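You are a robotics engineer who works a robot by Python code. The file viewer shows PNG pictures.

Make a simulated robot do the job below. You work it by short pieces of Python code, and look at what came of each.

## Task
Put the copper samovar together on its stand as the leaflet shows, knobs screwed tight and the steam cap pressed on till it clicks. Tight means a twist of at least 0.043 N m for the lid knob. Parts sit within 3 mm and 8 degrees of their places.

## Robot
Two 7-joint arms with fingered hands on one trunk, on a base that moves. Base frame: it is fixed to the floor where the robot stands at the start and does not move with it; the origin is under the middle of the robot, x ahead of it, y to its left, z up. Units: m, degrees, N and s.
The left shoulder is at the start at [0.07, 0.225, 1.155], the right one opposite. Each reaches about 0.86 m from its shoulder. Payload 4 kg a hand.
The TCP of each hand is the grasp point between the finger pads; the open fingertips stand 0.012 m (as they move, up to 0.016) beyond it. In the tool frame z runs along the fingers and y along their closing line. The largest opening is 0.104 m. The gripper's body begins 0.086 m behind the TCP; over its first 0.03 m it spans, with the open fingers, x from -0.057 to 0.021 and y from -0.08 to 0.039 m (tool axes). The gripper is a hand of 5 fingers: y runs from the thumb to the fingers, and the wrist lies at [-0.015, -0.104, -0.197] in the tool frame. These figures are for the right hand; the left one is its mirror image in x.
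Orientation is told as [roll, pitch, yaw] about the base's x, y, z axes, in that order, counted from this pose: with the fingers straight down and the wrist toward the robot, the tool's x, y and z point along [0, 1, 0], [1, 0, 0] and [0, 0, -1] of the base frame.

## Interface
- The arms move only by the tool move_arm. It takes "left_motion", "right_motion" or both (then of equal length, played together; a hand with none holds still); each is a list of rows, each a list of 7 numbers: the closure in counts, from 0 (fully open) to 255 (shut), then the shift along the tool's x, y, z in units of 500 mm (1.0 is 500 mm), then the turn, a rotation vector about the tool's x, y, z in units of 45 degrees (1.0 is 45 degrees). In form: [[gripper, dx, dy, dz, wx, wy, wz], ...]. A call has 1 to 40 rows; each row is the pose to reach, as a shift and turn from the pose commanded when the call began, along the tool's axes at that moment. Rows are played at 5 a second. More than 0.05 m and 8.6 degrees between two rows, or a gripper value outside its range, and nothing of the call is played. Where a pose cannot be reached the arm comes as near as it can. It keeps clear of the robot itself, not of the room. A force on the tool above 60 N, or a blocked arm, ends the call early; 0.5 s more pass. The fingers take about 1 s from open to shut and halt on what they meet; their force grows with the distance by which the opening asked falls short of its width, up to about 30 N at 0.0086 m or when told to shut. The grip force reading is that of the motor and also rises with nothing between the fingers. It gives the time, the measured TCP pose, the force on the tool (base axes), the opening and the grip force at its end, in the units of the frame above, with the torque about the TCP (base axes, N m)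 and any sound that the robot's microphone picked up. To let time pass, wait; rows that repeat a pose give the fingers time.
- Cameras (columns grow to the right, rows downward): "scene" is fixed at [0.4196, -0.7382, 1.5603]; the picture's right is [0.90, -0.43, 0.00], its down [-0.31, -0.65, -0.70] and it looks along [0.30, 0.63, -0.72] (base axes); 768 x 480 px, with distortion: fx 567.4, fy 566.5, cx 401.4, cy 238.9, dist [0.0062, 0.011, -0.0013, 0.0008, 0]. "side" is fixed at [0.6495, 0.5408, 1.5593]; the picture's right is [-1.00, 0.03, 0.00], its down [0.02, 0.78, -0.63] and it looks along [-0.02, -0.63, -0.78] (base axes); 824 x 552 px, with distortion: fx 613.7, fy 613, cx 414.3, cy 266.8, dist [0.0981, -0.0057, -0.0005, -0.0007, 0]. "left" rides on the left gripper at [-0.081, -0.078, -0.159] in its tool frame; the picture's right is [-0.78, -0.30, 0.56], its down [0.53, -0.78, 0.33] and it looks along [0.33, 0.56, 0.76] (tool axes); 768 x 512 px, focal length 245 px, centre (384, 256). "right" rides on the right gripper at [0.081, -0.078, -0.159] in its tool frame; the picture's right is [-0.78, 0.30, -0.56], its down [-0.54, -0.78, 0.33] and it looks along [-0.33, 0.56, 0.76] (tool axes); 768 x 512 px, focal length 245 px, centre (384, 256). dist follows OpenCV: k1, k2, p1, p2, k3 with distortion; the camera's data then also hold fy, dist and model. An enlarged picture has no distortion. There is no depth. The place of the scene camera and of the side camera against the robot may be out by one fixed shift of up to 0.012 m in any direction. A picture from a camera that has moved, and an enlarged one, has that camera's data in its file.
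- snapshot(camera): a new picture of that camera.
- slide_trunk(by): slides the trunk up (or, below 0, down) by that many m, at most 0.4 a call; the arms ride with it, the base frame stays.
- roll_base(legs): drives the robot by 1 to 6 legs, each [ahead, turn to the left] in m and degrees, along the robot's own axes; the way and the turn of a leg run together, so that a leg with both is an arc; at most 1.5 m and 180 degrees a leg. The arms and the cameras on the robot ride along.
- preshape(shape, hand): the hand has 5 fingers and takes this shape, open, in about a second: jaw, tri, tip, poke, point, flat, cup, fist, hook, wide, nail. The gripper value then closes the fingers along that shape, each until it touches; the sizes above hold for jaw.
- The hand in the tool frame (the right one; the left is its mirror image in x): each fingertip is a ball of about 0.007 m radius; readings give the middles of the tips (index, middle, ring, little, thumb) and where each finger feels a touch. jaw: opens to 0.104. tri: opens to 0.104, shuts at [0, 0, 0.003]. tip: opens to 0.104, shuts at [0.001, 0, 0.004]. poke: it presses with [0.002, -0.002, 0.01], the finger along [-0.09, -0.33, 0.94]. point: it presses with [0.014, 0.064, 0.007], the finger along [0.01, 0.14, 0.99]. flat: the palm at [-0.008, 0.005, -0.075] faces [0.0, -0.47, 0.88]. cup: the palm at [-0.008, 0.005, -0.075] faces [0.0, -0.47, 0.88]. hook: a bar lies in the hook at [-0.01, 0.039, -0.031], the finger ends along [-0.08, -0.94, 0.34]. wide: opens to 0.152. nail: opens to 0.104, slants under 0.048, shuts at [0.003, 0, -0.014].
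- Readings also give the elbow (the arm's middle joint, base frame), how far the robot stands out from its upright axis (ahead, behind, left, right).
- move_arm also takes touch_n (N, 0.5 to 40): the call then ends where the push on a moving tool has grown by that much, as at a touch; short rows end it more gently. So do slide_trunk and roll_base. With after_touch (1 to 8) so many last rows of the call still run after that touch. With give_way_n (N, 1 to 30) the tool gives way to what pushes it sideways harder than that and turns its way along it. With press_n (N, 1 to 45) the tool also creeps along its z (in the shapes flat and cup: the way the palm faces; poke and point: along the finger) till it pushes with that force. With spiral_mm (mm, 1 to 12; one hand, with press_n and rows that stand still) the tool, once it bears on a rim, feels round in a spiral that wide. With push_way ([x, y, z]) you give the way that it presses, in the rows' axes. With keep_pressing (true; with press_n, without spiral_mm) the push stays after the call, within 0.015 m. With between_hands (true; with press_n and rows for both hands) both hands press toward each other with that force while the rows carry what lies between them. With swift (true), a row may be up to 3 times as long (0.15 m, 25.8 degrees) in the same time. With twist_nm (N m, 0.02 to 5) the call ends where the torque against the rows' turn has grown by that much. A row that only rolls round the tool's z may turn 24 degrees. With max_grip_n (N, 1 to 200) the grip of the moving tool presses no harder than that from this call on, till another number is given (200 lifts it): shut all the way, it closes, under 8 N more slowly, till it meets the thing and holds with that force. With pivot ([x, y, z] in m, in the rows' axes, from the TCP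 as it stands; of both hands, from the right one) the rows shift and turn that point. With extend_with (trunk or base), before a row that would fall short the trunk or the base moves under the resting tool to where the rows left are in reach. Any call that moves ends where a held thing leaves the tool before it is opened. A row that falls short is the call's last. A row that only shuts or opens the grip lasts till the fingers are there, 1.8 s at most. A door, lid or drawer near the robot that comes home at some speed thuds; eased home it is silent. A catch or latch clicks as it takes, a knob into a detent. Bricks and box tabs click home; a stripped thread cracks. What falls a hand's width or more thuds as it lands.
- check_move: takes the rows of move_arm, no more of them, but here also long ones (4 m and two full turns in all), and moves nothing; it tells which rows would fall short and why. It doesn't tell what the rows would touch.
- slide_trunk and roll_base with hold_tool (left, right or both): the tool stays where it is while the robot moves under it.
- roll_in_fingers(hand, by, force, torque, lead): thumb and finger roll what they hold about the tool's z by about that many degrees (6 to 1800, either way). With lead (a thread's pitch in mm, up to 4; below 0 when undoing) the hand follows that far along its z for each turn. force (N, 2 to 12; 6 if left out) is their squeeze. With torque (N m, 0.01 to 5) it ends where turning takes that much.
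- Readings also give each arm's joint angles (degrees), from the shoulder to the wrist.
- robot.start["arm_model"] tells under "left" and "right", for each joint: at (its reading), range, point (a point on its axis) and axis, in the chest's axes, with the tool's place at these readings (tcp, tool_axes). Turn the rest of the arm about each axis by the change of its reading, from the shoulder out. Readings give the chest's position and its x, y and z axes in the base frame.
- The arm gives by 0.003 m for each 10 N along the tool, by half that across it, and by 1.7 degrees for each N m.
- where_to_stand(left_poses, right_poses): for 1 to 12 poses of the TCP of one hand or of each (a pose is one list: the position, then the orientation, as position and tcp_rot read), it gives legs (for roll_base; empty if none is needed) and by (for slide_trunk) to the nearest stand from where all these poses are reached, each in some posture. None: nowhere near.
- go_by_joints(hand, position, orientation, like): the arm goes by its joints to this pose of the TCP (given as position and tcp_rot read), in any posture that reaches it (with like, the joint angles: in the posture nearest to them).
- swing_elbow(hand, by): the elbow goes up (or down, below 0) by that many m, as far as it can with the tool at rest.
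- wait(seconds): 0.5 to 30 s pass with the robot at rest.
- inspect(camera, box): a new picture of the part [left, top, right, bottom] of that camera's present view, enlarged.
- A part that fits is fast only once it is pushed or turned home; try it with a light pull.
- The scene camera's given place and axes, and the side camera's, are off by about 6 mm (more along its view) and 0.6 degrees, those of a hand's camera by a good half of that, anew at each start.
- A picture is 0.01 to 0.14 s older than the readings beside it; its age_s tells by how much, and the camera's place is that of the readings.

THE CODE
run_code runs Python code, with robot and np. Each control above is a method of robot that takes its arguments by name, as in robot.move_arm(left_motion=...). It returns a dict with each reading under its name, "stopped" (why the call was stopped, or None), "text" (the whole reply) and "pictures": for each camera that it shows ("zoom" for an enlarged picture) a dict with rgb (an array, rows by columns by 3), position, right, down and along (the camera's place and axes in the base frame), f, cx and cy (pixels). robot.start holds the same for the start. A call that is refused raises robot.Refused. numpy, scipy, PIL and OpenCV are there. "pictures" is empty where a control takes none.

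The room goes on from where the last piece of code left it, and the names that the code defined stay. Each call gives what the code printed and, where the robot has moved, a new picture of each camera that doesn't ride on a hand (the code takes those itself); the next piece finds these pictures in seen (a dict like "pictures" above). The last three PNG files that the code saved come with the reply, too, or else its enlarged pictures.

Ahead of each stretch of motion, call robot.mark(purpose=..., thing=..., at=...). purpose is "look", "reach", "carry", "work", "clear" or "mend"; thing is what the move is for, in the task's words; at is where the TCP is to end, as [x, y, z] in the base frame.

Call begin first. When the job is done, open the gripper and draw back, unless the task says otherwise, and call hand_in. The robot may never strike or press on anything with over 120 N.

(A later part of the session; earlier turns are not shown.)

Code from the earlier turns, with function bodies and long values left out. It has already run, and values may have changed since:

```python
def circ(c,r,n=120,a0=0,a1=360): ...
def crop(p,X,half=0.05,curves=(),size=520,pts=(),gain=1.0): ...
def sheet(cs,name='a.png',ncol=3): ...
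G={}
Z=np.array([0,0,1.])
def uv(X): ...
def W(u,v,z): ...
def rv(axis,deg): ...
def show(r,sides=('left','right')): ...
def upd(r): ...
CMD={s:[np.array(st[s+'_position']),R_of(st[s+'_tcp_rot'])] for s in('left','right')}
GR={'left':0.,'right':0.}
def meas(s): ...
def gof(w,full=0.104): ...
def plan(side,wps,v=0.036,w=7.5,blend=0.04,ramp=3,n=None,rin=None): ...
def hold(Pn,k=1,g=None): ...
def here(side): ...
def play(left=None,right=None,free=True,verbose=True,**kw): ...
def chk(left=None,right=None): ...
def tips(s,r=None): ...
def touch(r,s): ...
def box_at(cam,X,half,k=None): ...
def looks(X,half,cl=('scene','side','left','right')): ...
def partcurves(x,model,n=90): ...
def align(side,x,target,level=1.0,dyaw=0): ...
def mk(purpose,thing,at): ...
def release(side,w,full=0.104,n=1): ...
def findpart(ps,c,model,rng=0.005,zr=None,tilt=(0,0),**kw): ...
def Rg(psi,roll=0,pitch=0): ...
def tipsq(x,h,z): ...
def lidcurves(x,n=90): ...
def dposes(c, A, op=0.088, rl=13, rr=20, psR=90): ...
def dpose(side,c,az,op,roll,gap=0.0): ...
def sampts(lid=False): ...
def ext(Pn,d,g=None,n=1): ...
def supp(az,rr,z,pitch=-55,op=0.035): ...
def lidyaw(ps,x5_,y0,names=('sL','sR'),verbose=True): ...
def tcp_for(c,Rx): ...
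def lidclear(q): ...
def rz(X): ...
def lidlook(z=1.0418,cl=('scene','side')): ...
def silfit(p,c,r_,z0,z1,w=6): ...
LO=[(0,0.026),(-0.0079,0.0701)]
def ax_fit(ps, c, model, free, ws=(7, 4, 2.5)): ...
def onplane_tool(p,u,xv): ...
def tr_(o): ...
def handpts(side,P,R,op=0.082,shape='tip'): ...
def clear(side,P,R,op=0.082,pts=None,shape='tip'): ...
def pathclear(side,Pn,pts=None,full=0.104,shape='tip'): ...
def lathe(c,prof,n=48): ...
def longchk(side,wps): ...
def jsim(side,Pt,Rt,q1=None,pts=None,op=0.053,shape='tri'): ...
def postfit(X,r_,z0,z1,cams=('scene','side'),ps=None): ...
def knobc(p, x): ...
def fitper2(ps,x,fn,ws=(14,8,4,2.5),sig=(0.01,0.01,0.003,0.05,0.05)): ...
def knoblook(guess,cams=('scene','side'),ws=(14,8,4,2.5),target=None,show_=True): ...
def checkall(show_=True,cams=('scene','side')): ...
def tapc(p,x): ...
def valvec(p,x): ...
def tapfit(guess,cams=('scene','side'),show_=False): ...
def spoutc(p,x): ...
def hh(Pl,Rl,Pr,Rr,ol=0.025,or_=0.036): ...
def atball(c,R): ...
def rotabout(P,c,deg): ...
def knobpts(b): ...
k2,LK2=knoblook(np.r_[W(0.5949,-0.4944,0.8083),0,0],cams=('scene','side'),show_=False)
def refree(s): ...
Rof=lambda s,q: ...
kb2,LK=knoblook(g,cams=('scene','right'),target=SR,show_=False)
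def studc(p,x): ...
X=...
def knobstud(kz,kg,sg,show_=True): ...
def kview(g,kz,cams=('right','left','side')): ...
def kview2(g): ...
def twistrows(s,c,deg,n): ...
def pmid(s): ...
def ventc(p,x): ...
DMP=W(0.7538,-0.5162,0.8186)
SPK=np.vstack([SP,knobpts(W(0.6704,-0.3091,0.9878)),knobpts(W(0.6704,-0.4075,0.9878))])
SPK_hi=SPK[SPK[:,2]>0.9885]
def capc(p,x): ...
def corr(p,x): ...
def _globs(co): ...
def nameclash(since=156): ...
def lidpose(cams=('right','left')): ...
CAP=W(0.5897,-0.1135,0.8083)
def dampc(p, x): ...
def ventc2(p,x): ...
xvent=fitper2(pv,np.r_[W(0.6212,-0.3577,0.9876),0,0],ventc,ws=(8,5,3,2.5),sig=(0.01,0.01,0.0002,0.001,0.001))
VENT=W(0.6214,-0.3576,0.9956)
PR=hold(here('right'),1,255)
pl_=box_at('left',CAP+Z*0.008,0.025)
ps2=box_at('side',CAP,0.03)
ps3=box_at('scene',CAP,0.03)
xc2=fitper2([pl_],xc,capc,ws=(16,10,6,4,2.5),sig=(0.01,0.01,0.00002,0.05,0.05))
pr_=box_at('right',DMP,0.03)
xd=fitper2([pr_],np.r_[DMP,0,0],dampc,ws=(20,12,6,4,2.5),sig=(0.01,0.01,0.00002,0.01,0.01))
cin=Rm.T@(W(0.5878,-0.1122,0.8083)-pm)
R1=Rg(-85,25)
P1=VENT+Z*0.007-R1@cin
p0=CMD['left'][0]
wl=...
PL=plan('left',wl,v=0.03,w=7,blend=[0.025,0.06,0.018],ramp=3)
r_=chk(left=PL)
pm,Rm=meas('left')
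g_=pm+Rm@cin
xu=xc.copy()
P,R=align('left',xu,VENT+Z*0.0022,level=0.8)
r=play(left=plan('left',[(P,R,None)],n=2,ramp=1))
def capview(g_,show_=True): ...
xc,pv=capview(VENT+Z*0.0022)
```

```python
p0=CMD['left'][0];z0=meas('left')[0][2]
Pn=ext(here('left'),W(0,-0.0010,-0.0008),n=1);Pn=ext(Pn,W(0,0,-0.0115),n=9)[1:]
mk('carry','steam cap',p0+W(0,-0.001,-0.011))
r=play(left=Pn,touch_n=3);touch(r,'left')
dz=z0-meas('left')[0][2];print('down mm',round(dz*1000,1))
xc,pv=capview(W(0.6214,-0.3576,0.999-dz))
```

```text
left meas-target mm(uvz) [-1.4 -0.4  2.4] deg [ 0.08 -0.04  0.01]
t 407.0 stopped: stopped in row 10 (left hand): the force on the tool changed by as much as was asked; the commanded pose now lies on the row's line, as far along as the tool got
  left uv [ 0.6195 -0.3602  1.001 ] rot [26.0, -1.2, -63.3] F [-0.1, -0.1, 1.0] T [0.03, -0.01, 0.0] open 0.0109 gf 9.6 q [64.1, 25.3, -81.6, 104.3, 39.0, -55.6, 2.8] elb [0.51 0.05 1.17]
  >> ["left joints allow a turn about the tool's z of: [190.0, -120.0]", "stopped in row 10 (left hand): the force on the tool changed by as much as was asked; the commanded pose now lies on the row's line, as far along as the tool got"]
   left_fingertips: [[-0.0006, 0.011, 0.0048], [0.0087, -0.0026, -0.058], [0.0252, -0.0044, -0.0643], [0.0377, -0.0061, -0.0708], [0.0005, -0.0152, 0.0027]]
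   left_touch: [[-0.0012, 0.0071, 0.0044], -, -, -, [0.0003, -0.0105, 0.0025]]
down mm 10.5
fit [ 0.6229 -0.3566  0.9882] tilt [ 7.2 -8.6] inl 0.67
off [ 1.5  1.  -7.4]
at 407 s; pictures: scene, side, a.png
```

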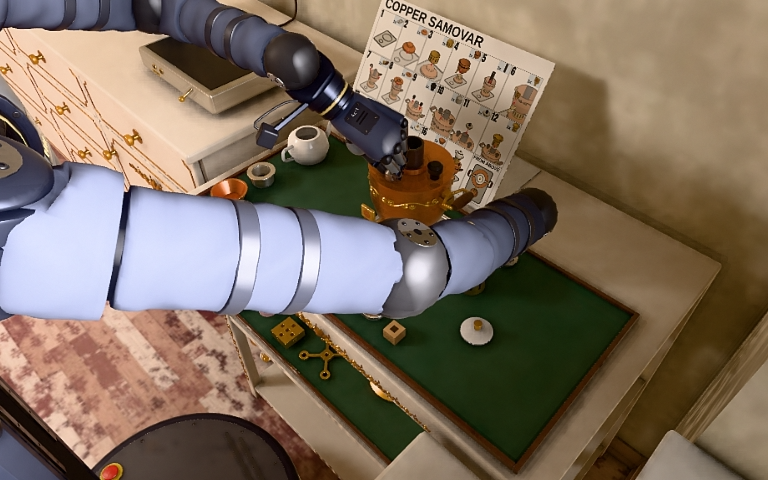

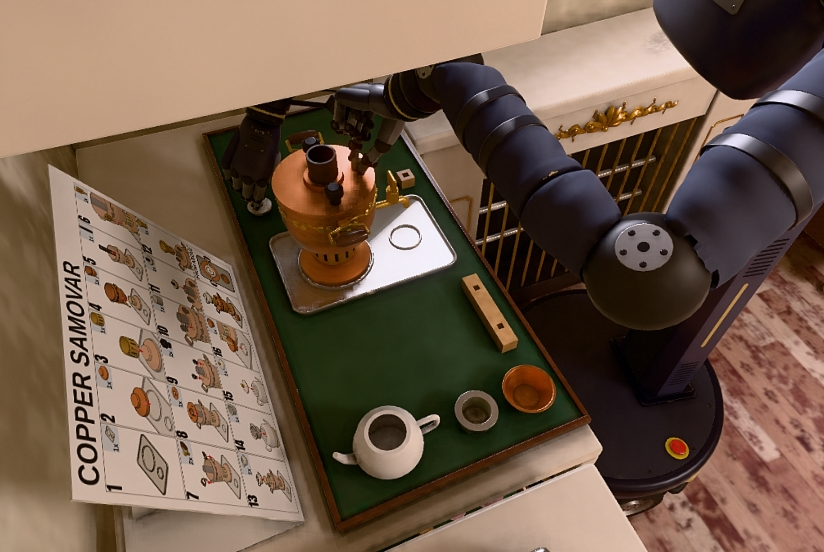

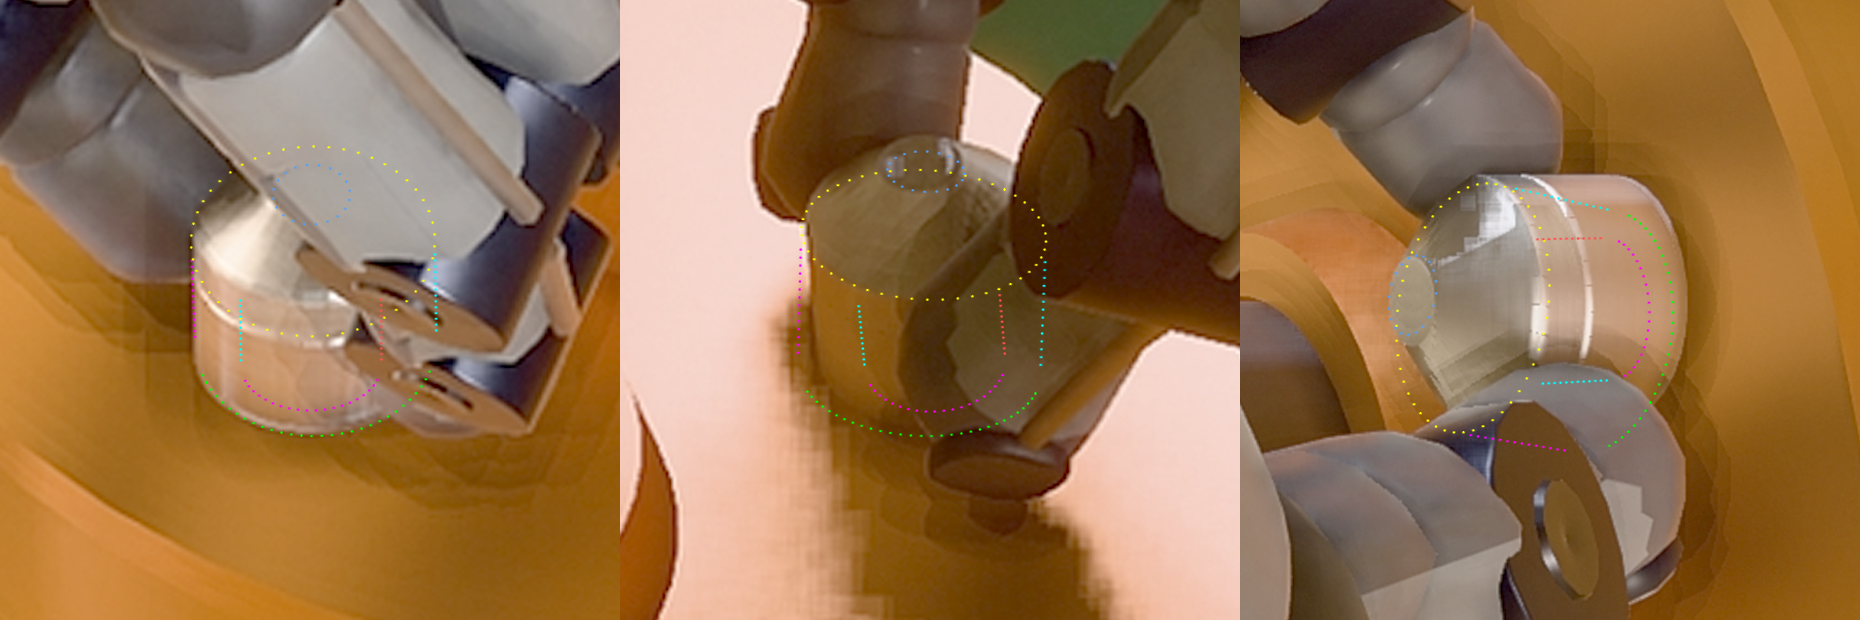

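```python
z1=meas('left')[0][2];way=CMD['left'][1].T@np.array([0,0,-1.0])
mk('work','steam cap',CMD['left'][0]-Z*0.0015)
r=play(left=hold(here('left'),3),press_n=10,push_way=[float(a) for a in way],max_grip_n=16);touch(r,'left')
print('down mm',round((z1-meas('left')[0][2])*1000,1))
g_=W(0.6214,-0.3576,0.988)
pv=[box_at(k,g_,0.025) for k in('scene','side','left')]
xc=fitper2(pv[:2],np.r_[g_,0,0],capc,ws=(12,8,5,3,2.5),sig=(0.0005,0.0005,0.003,0.002,0.002))
sheet([crop(p,g_+Z*0.004,0.022,capc(p,np.r_[VENT[:2],0.9876,0,0]),size=620,gain=1.7) for p in pv],'a.png',3)
```

```text
left meas-target mm(uvz) [ 0.1 -1.3 -0.1] deg [-0.68 -0.26 -0.19]
t 408.3 stopped: None
  left uv [ 0.6196 -0.3615  1.0009] rot [26.2, -1.9, -63.5] F [-0.6, -1.1, 11.4] T [-0.05, 0.14, 0.02] open 0.0121 gf 16.3 q [63.8, 25.3, -81.5, 104.1, 38.5, -54.8, 2.8] elb [0.51 0.05 1.18]
  >> ["left joints allow a turn about the tool's z of: [190.0, -120.0]"]
   left_mean force: [-0.3, -0.5, 7.63]
   left_fingertips: [[-0.0129, 0.0033, 0.0006], [0.0082, -0.0018, -0.0588], [0.0252, -0.0044, -0.0643], [0.0377, -0.0061, -0.0708], [0.0071, -0.0112, 0.001]]
   left_touch: [[-0.0133, 0.0012, 0.0039], -, -, -, [0.0041, -0.0083, -0.0004]]
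down mm 0.1
fit [ 0.6226 -0.359   0.9894] tilt [-0. -0.] inl 0.59
at 408 s; pictures: scene, side, a.png
```

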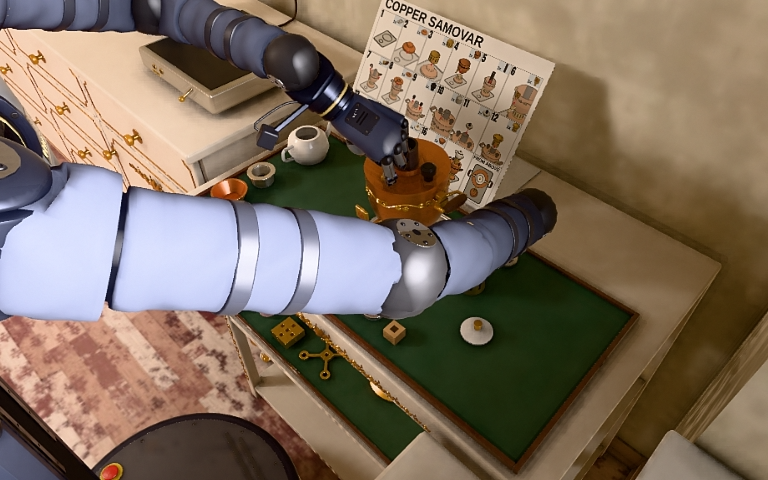

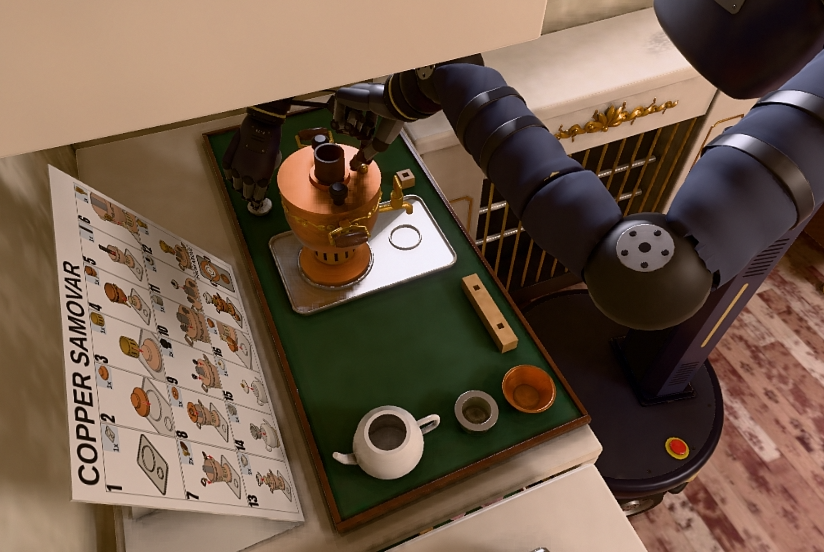

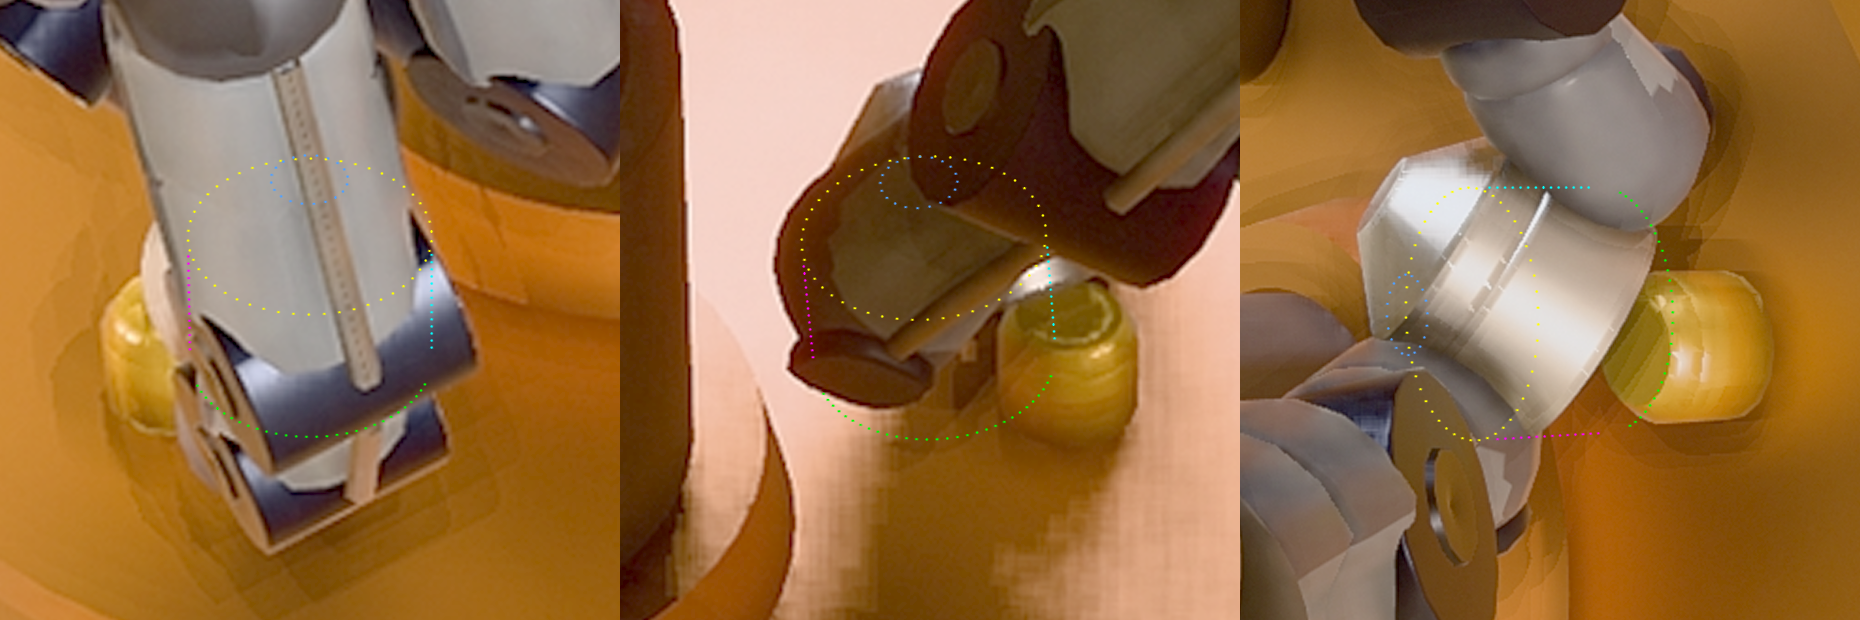

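```python
print(r['text'][:1500])
print(np.array([uv(t) for t in tips('left')]).round(4))
c=W(0.657,-0.357,0.997);ps_=[box_at(k,c,0.09) for k in('scene','side')]
Lt=findpart(ps_,c,LO,rng=0.008,zr=0.003,tilt=tuple(W(0,np.radians(-5),0)[:2]),tsig=10,ws=(10,6,4,2.5))
X=W(0.645,-0.358,0.94);LK=looks(X,0.13)
sheet([crop(p,X,0.135,partcurves(Lt,LO)+[circ(np.array(G['foot_rim'][:3]),0.055,90)],size=700,gain=1.7) for p in LK.values()],'a.png',2)
X=W(0.615,-0.358,0.997);LK2=looks(X,0.04)
sheet([crop(p,X,0.04,size=700,gain=1.7) for p in LK2.values()],'b.png',2)
```

```text
t: 408.3
left_position: [0.7094, -0.1068, 1.0009]
left_tcp_rot: [26.2, -1.9, -63.5]
left_force: [-0.6, -1.1, 11.4]
left_mean force: [-0.3, -0.5, 7.63]
left_torque: [-0.05, 0.14, 0.02]
left_opening: 0.0121
left_gripper_force: 16.3
left_shape: tip
left_fingertips: [[-0.0129, 0.0033, 0.0006], [0.0082, -0.0018, -0.0588], [0.0252, -0.0044, -0.0643], [0.0377, -0.0061, -0.0708], [0.0071, -0.0112, 0.001]]
left_touch: [[-0.0133, 0.0012, 0.0039], -, -, -, [0.0041, -0.0083, -0.0004]]
left_joint angles: [63.8, 25.3, -81.5, 104.1, 38.5, -54.8, 2.8]
left_elbow: [0.4542, 0.238, 1.1761]
right_position: [0.888, -0.1995, 0.8327]
right_tcp_rot: [-16.0, 0.1, 79.8]
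right_force: [0.5, 0.2, -0.7]
right_mean force: [0.31, -0.21, 0.59]
right_torque: [-0.04, -0.01, 0.03]
right_opening: 0.0077
right_gripper_force: 11.9
right_shape: tip
right_fingertips: [[0.0008, 0.0095, 0.0043], [-0.0093, -0.0022, -0.0591], [-0.0245, -0.0043, -0.0658], [-0.0373, -0.0047, -0.0716], [0.0016, -0.0135, 0.0026]]
right_touch: [[0.0015, 0.0052, 0.0034], -, -, -, [0.0021, -0.008, 0.0029]]
right_joint angles: [61.9, 18.3, -86.2, 34.6, 113.8, -35.3, -80.7]
right_elbow: [0.5763, -0.4086, 1.1581]
left joints allow a turn about the tool's z of: [190.0, -120.0]
trunk travel left (down, up): [-0.803, 0.137]
robot x, y, heading: [0.1753, -0.1679, 10.4]
stands out: [0.74, 0.27, 0.411, 0.372]
chest position: [0.1735, -0.1672, 1.3076]
chest axes: [[0.9843, 0.1764, 0.0014], [-0.1764, 0.9843, 0.0004], [-0.0013, -0.0007, 1.0]]
[[ 0.6087 -0.366   0.9948]
 [ 0.6008 -0.3594  1.0572]
 [ 0.6133 -0.3554  1.0695]
 [ 0.6215 -0.3526  1.0808]
 [ 0.6255 -0.3497  1.0028]]
fit uvz [ 0.662 -0.355  0.997] tilt about u,v deg [-1.17 -3.24] inl 0.83 330
Traceback (most recent call last):
  File "code203", line 5, in <module>
    X=W(0.645,-0.358,0.94);LK=looks(X,0.13)
                              ~~~~~^^^^^^^^
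  File "code30", line 18, in looks
    def looks(X,half,cl=('scene','side','left','right')): return {c:box_at(c,X,half) for c in cl}
                                                                    ~~~~~~^^^^^^^^^^
  File "code30", line 16, in box_at
    z=dict(robot.inspect(camera=cam,box=[int(round(x)),int(round(y)),int(round(x+tw)),int(round(y+th))])['pictures']['zoom']);z['cam']=cam;z['st']=dict(st)
           ~~~~~~~~~~~~~^^^^^^^^^^^^^^^^^^^^^^^^^^^^^^^^^^^^^^^^^^^^^^^^^^^^^^^^^^^^^^^^^^^^^^^^^^^^^^^^
Refused: -463 is not a number from 0 to 768
at 408 s; pictures: 1128_zoom.png, 1129_zoom.png, 1131_zoom.png
```

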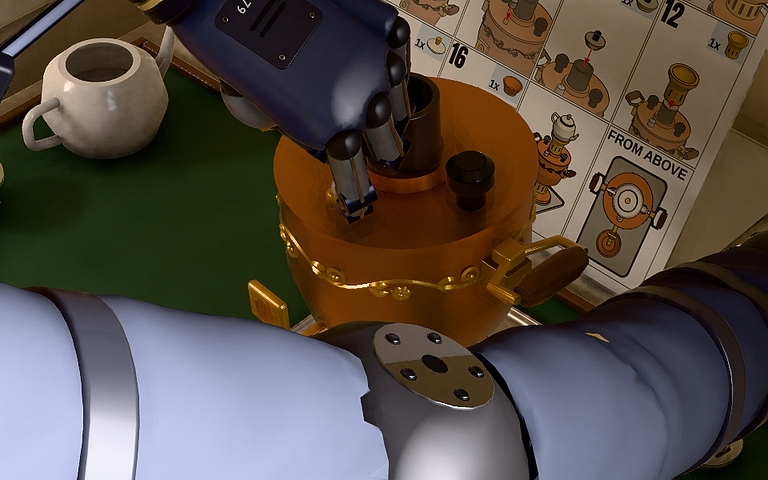

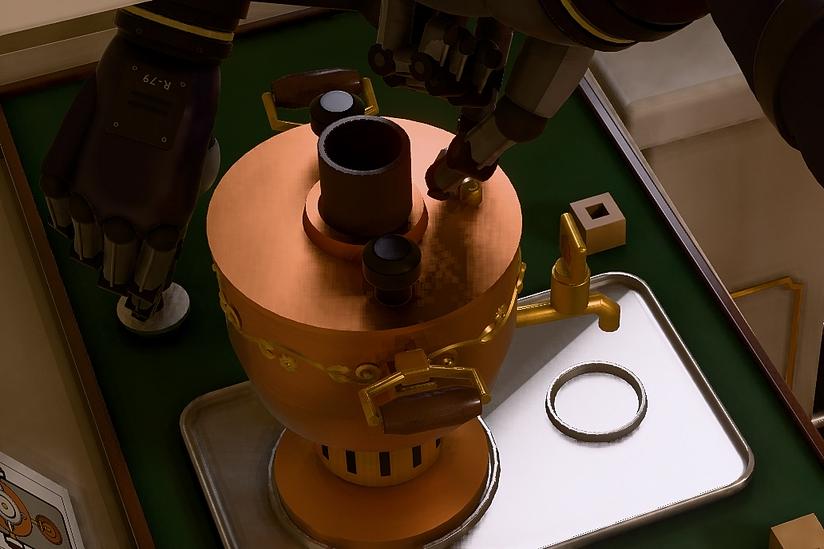

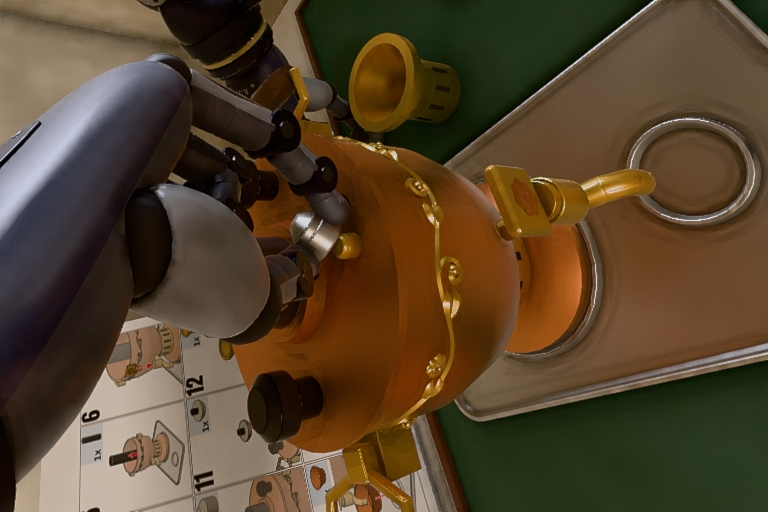

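```python
P=CMD['left'][0]+W(0.001,0.001,0.012)
mk('mend','steam cap',P)
Pn=plan('left',[(P,None,None)],n=9,ramp=1,rin=2)
r=play(left=hold(Pn,1),max_grip_n=6);touch(r,'left')
print(np.array([uv(t) for t in tips('left')[[0,4]]]).round(4))
L,F=checkall(show_=False)
X=W(0.62,-0.358,1.0);LK2=looks(X,0.04,('scene','side','left'))
sheet([crop(p,X,0.035,size=620,gain=1.7) for p in LK2.values()],'b.png',3)
```

```text
left meas-target mm(uvz) [ 0.8  2.3 -8.7] deg [ 0.58  0.25 -0.01]
t 410.6 stopped: None
  left uv [ 0.6215 -0.3583  1.0042] rot [26.0, -1.3, -63.5] F [-0.8, -0.3, 0.2] T [-0.04, -0.02, 0.0] open 0.013 gf 2.8 q [64.5, 25.5, -81.3, 104.5, 39.6, -55.9, 2.5] elb [0.51 0.05 1.18]
  >> ["left joints allow a turn about the tool's z of: [190.0, -120.0]"]
   left_fingertips: [[-0.0005, 0.0118, 0.0036], [0.0087, -0.0026, -0.0537], [0.0253, -0.0063, -0.0621], [0.0362, -0.0074, -0.0678], [-0.0009, -0.0154, 0.002]]
   left_touch: [[-0.0015, 0.0056, 0.0035], -, -, -, [-0.0003, -0.01, 0.0032]]
[[ 0.6236 -0.37    1.001 ]
 [ 0.6203 -0.343   1.0017]]
lid fit uvz [ 0.6707 -0.3581  0.9955] tilt about u,v deg [0.07 0.19] inl 0.81 324
foot fit uvz [ 0.6707 -0.3579  0.8234] tilt about u,v deg [ 0.14 -0.01] inl 0.74 108
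at 411 s; pictures: scene, side, b.png
```

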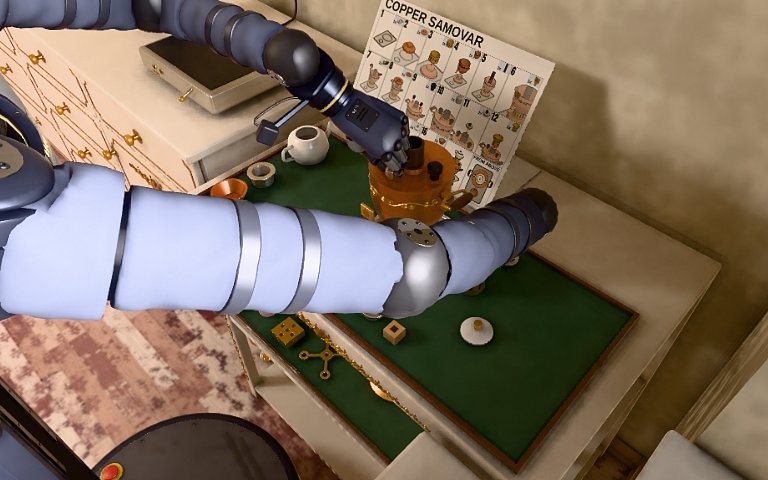

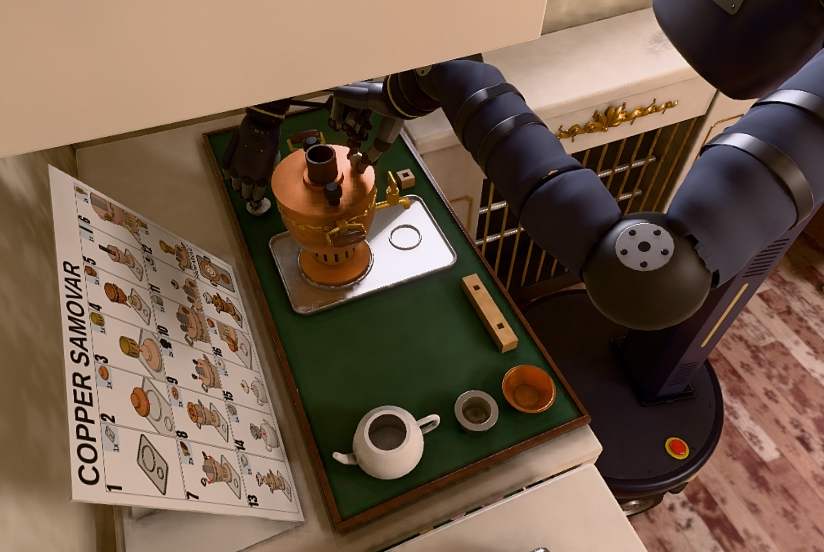

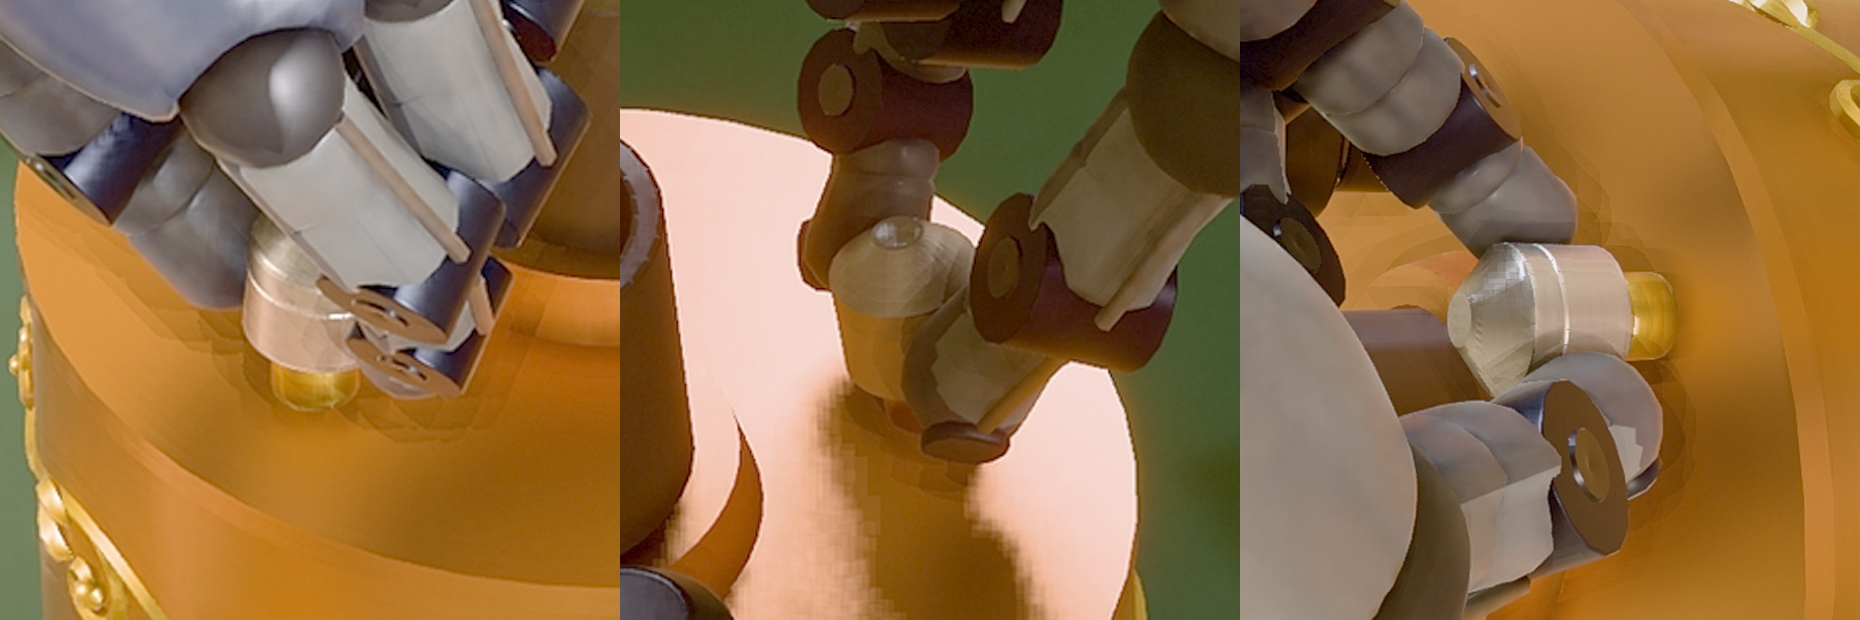

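```python
g_=W(0.6218,-0.3572,0.9935)
pv=[box_at(k,g_,0.025) for k in('scene','side','left')]
best_=None
for z_ in(0.991,0.993,0.995):
    xc=fitper2(pv[:2],np.r_[g_[:2],z_,0,0],capc,ws=(14,8,5,3,2.5),sig=(0.01,0.01,0.003,0.1,0.1))
xl=fitper2(pv[2:],xc,capc,ws=(25,16,10,6,4,2.5),sig=(0.01,0.01,0.00002,0.1,0.1))
sheet([crop(p,g_+Z*0.004,0.02,capc(p,x_)+ventc(p,xvent),size=620,gain=1.7) for p,x_ in zip(pv,(xc,xc,xl))],'a.png',3)
print(uv(pmid('left')))
```

```text
fit [ 0.6212 -0.3578  0.9917] tilt [-2.1  8. ] inl 0.68
fit [ 0.6214 -0.359   0.9941] tilt [4.2 3. ] inl 0.7
fit [ 0.622  -0.357   0.9961] tilt [4.  4.2] inl 0.74
fit [ 0.6181 -0.3555  0.9961] tilt [5.  5.6] inl 0.69
[ 0.6219 -0.3565  1.0013]
at 411 s; pictures: a.png
```

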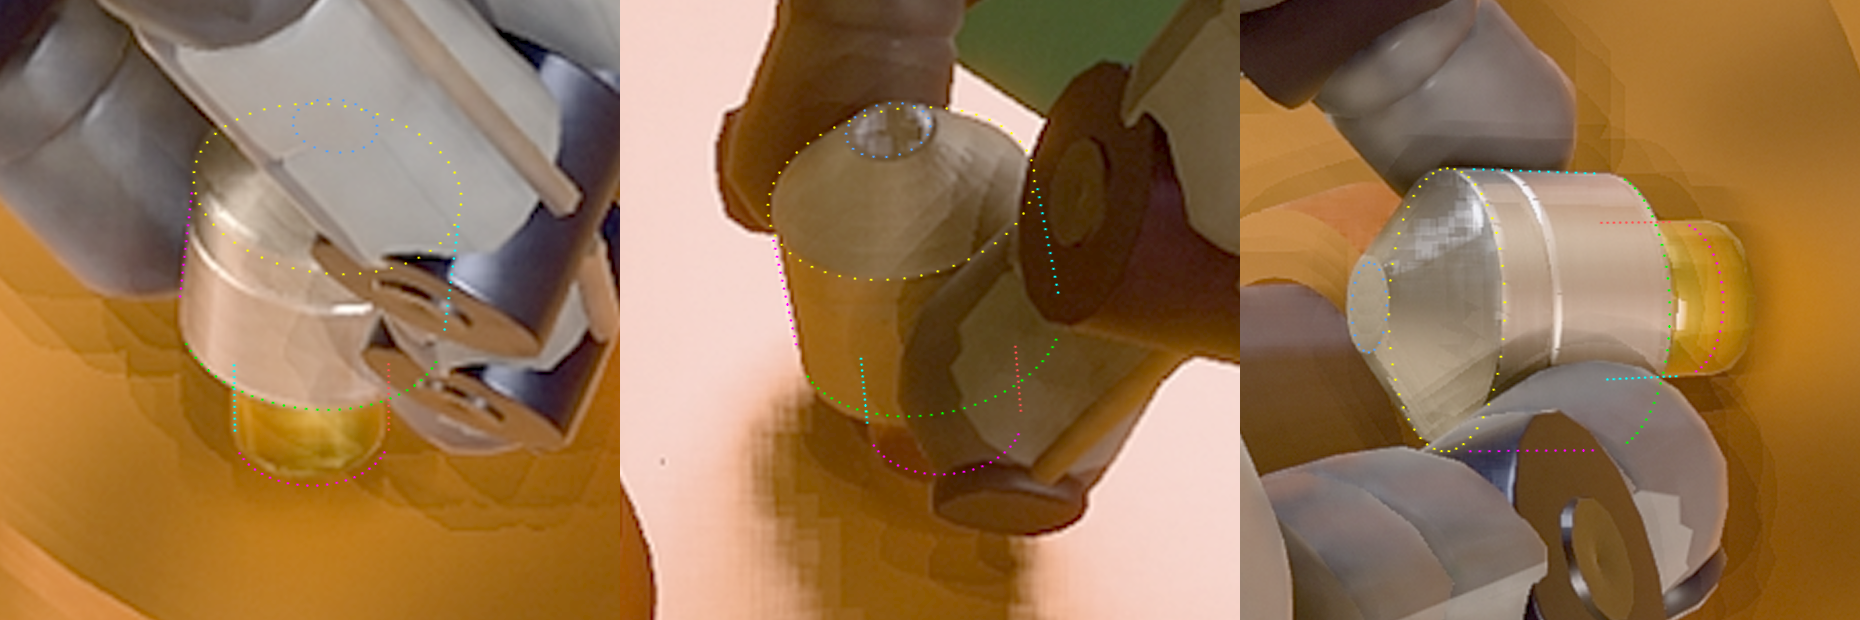

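```python
xu=np.r_[W(0.622,-0.357,0.9961),W(np.radians(4.2),np.radians(4.5),0)[:2]]
P,R=align('left',xu,W(0.6217,-0.3572,0.9958),level=0.9)
z0=meas('left')[0][2]
Pn=ext(plan('left',[(P,R,None)],n=3,ramp=1),W(0,0,-0.005),n=4)
mk('mend','steam cap',Pn[-1][:3])
r=play(left=Pn,touch_n=2,max_grip_n=6);touch(r,'left')
print('mid',uv(pmid('left')).round(4),'down',round((z0-meas('left')[0][2])*1000,1))
g_=W(0.6217,-0.3572,0.992)
pv=[box_at(k,g_,0.025) for k in('scene','side','left')]
xc=fitper2(pv[:2],np.r_[g_,0,0],capc,ws=(14,8,5,3,2.5),sig=(0.01,0.01,0.003,0.03,0.03))
sheet([crop(p,g_+Z*0.004,0.02,capc(p,xc),size=620,gain=1.7) for p in pv],'a.png',3)
```

```text
left meas-target mm(uvz) [ 0.9 -0.3  2.3] deg [ 0.01 -0.07  0.12]
t 412.7 stopped: stopped in row 7 (left hand): the force on the tool changed by as much as was asked; the commanded pose now lies on the row's line, as far along as the tool got
  left uv [ 0.6215 -0.3583  1.0012] rot [29.8, -5.4, -63.6] F [-0.8, 0.2, 0.6] T [0.04, -0.01, 0.03] open 0.0131 gf 2.5 q [60.8, 27.4, -80.9, 107.2, 30.8, -52.5, 5.2] elb [0.5  0.07 1.16]
  >> ["left joints allow a turn about the tool's z of: [200.0, -110.0]", "stopped in row 7 (left hand): the force on the tool changed by as much as was asked; the commanded pose now lies on the row's line, as far along as the tool got"]
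   left_fingertips: [[-0.0005, 0.0118, 0.0036], [0.0087, -0.0026, -0.0537], [0.0247, -0.0056, -0.0618], [0.0362, -0.0074, -0.0678], [-0.0009, -0.0154, 0.002]]
   left_touch: [[-0.0003, 0.0066, 0.0034], -, -, -, [-0.0005, -0.0104, 0.0041]]
mid [ 0.6221 -0.3567  0.9983] down 3.0
fit [ 0.6224 -0.3568  0.9926] tilt [ 0.6 -0.1] inl 0.75
at 413 s; pictures: scene, side, a.png
```

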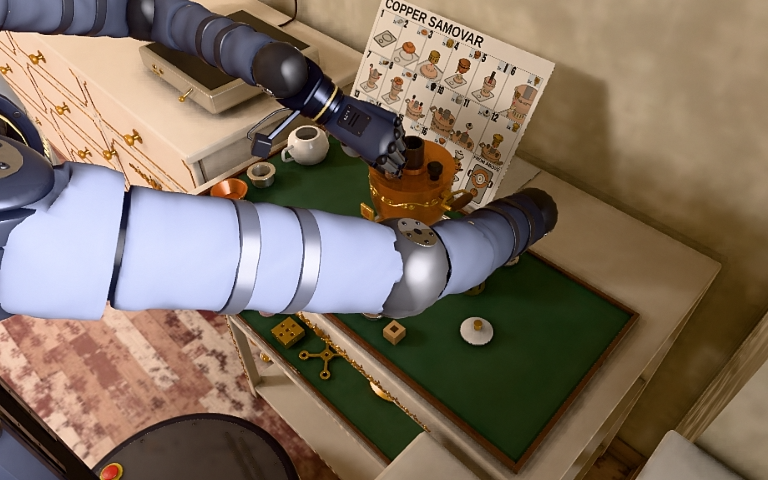

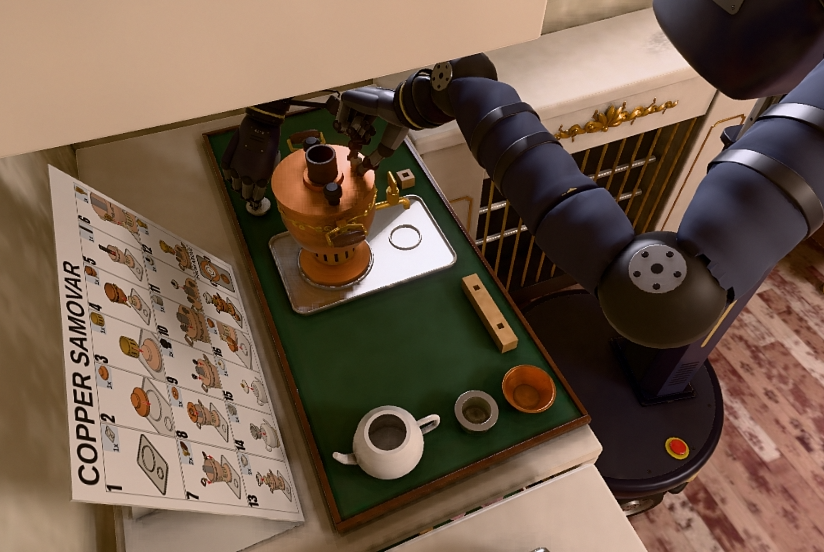

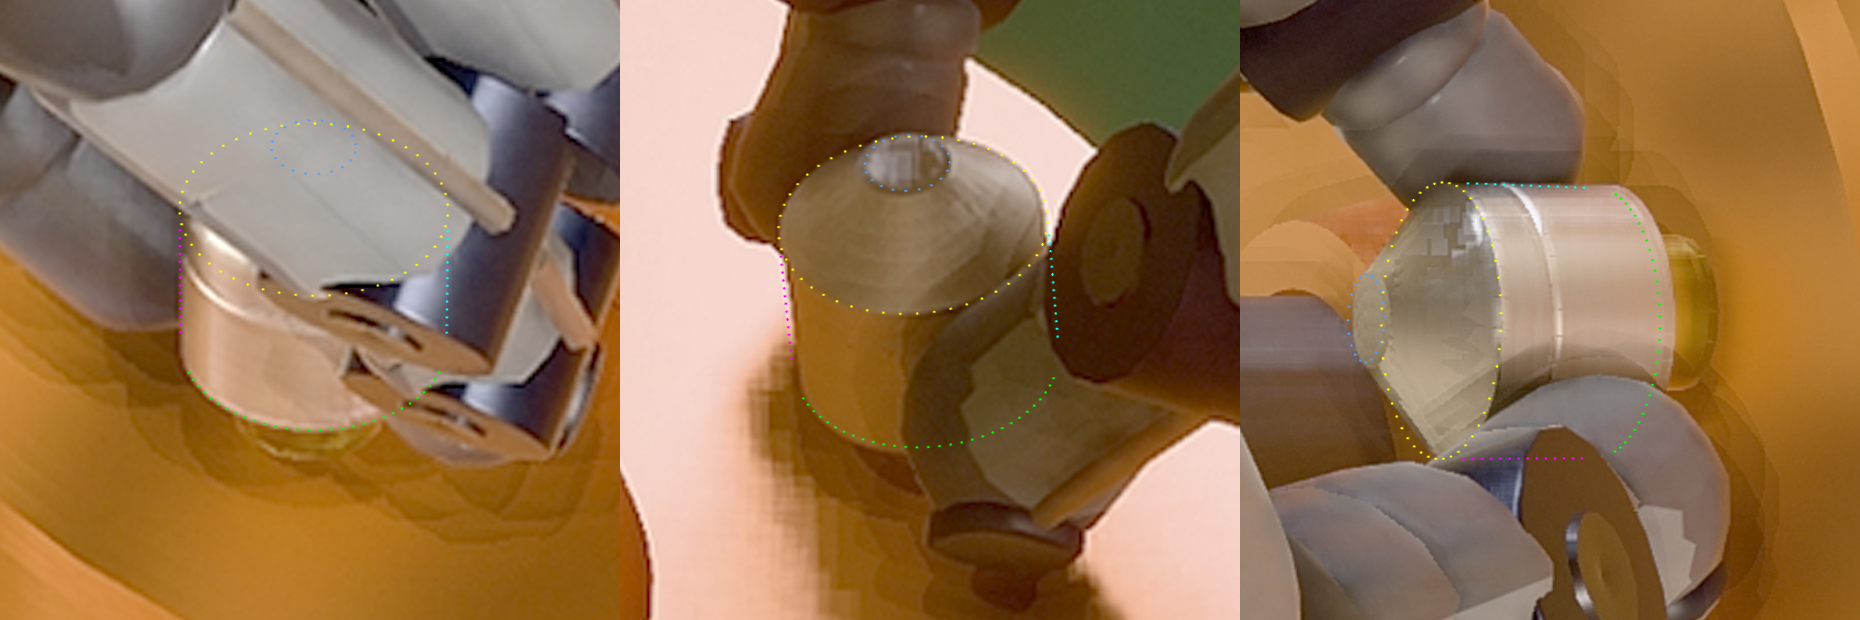

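```python
def alignvec(a,b):
    a=a/np.linalg.norm(a);b=b/np.linalg.norm(b);c=np.cross(a,b);return rv(c/np.linalg.norm(c),np.degrees(np.arccos(a@b)))
fd=np.array([0.09,-0.33,0.94]);fp=np.array([-0.002,-0.002,0.010])
dpush=W(np.sin(np.radians(9)),0,-np.cos(np.radians(9)))
Rp=alignvec(Rg(-10,0,-27)@fd,dpush)@Rg(-10,0,-27)
Pw=W(0.592,-0.352,1.072)
p0=CMD['left'][0];g28=gof(0.029)
Pn0=release('left',0.029,n=3);GRs=GR['left'];GR['left']=g28
Pm=plan('left',[(p0+W(-0.004,0,0.026),None,None),(Pw,Rp,None)],v=0.02,w=8,blend=0.012,ramp=2);GR['left']=GRs
Pn=np.vstack([Pn0,Pm]);print(len(Pn),pathclear('left',Pn,SPK_hi));r_=chk(left=Pn);assert 'every row' in r_['text']
mk('clear','steam cap',Pw)
r=play(left=Pn)
g_=W(0.6217,-0.3572,0.989)
pv=[box_at(k,g_,0.025) for k in('scene','side','left')]
xc=fitper2(pv[:2],np.r_[g_,0,0],capc,ws=(25,14,8,5,3,2.5),sig=(0.01,0.01,0.003,0.03,0.03))
sheet([crop(p,g_+Z*0.006,0.02,capc(p,xc),size=620,gain=1.7) for p in pv],'a.png',3)
```

```text
16 [17.5, 17.5, 17.5, 20.3, 26.0, 26.3, 26.8, 28.2, 30.6, 33.6, 37.1, 41.1, 45.5, 50.2, 53.3, 54.9]
check 16 rows: every row is in reach
left fingertips at the last pose, as now bent (base frame): [[0.692, -0.106, 1.075], [0.65, -0.102, 1.118], [0.641, -0.087, 1.122], [0.635, -0.076, 1.127], [0.668, -0.112, 1.064]]
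left meas-target mm(uvz) [-0.1  0.5 -0.6] deg [0.05 0.16 0.14]
t 417.2 stopped: None
  left uv [ 0.5919 -0.3515  1.0714] rot [-4.0, -28.0, 13.1] F [-0.1, -0.1, -0.4] T [0.04, 0.03, 0.0] open 0.0297 gf 0.1 q [38.8, 9.9, -65.2, 118.2, -19.7, -97.0, 64.9] elb [ 0.43 -0.02  1.06]
  >> ["left joints allow a turn about the tool's z of: [280.0, -40.0]"]
fit [ 0.6219 -0.357   0.9893] tilt [1.1 0.1] inl 0.83
at 417 s; pictures: scene, side, a.png
```

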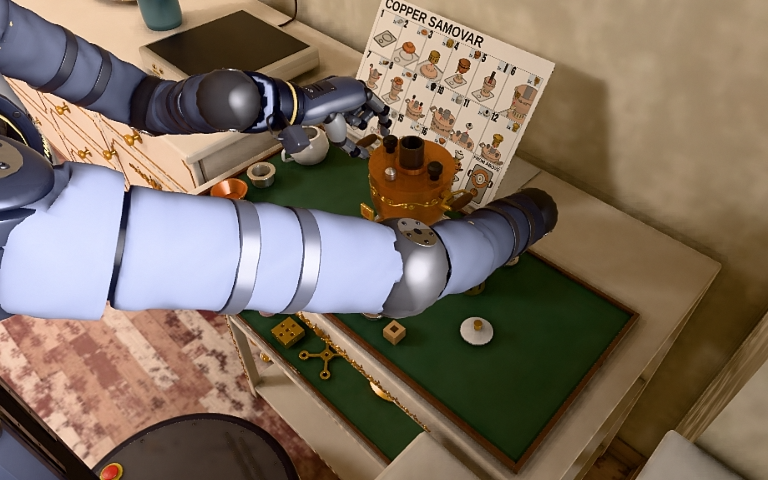

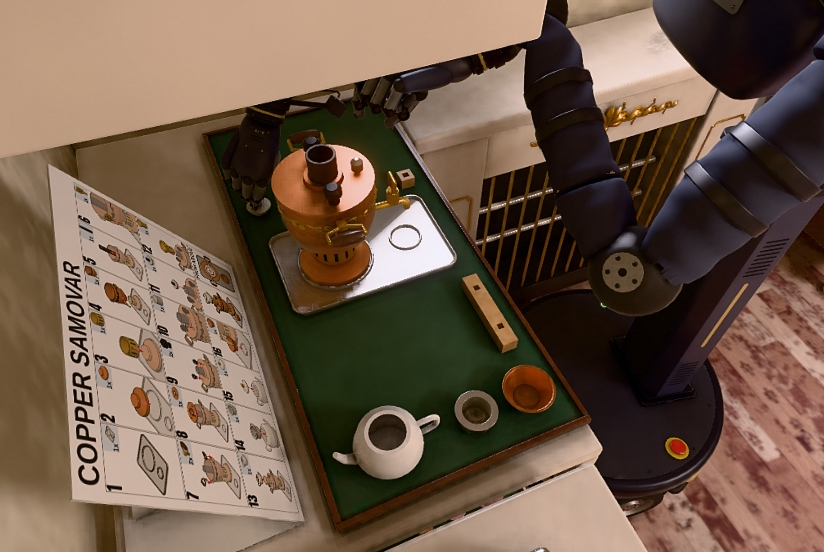

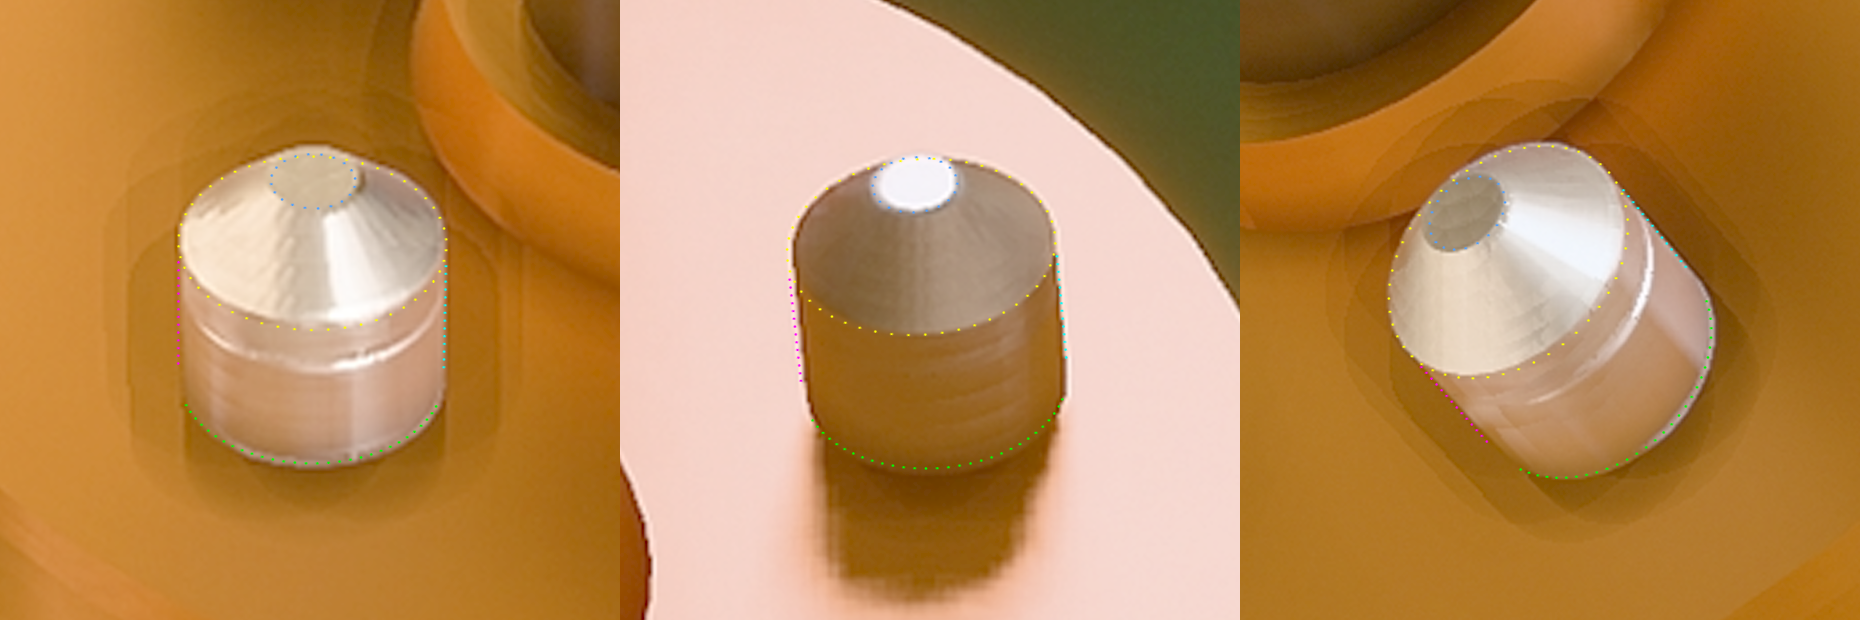

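```python
CAPT=xc[:3]+Z*0.0166
mk('reach','steam cap',CAPT-Rp@fp)
r=upd(robot.preshape(shape='poke',hand='left'));GR['left']=0.0;touch(r,'left');show(r,['left'])
print(np.array([uv(t) for t in tips('left')]).round(4))
X=tips('left')[0];pv=[box_at(k,X+Z*0.015,0.05) for k in('scene','side','left')]
pm,Rm=meas('left')
sheet([crop(p,X+Z*0.015,0.05,size=620,gain=1.9,pts=[X,pm+Rm@fp]) for p in pv],'a.png',3)
```

```text
left_fingertips: [[-0.002, 0.0041, 0.0038], [0.0092, -0.0035, -0.0455], [0.0252, -0.0069, -0.05], [0.0381, -0.0077, -0.0572], [-0.0108, 0.002, -0.0385]]
t 418.8 stopped: None
  left uv [ 0.592  -0.3513  1.0713] rot [-4.0, -28.0, 13.1] F [-0.1, 0.9, -0.2] T [0.0, -0.02, 0.03] open 0.0002 gf 0.1 q [38.8, 9.9, -65.2, 118.2, -19.7, -97.0, 64.9] elb [ 0.43 -0.02  1.06]
[[ 0.5969 -0.3543  1.07  ]
 [ 0.57   -0.3355  1.1092]
 [ 0.5679 -0.3187  1.1105]
 [ 0.5663 -0.3049  1.1157]
 [ 0.5743 -0.3568  1.1068]]
at 419 s; pictures: scene, side, a.png
```

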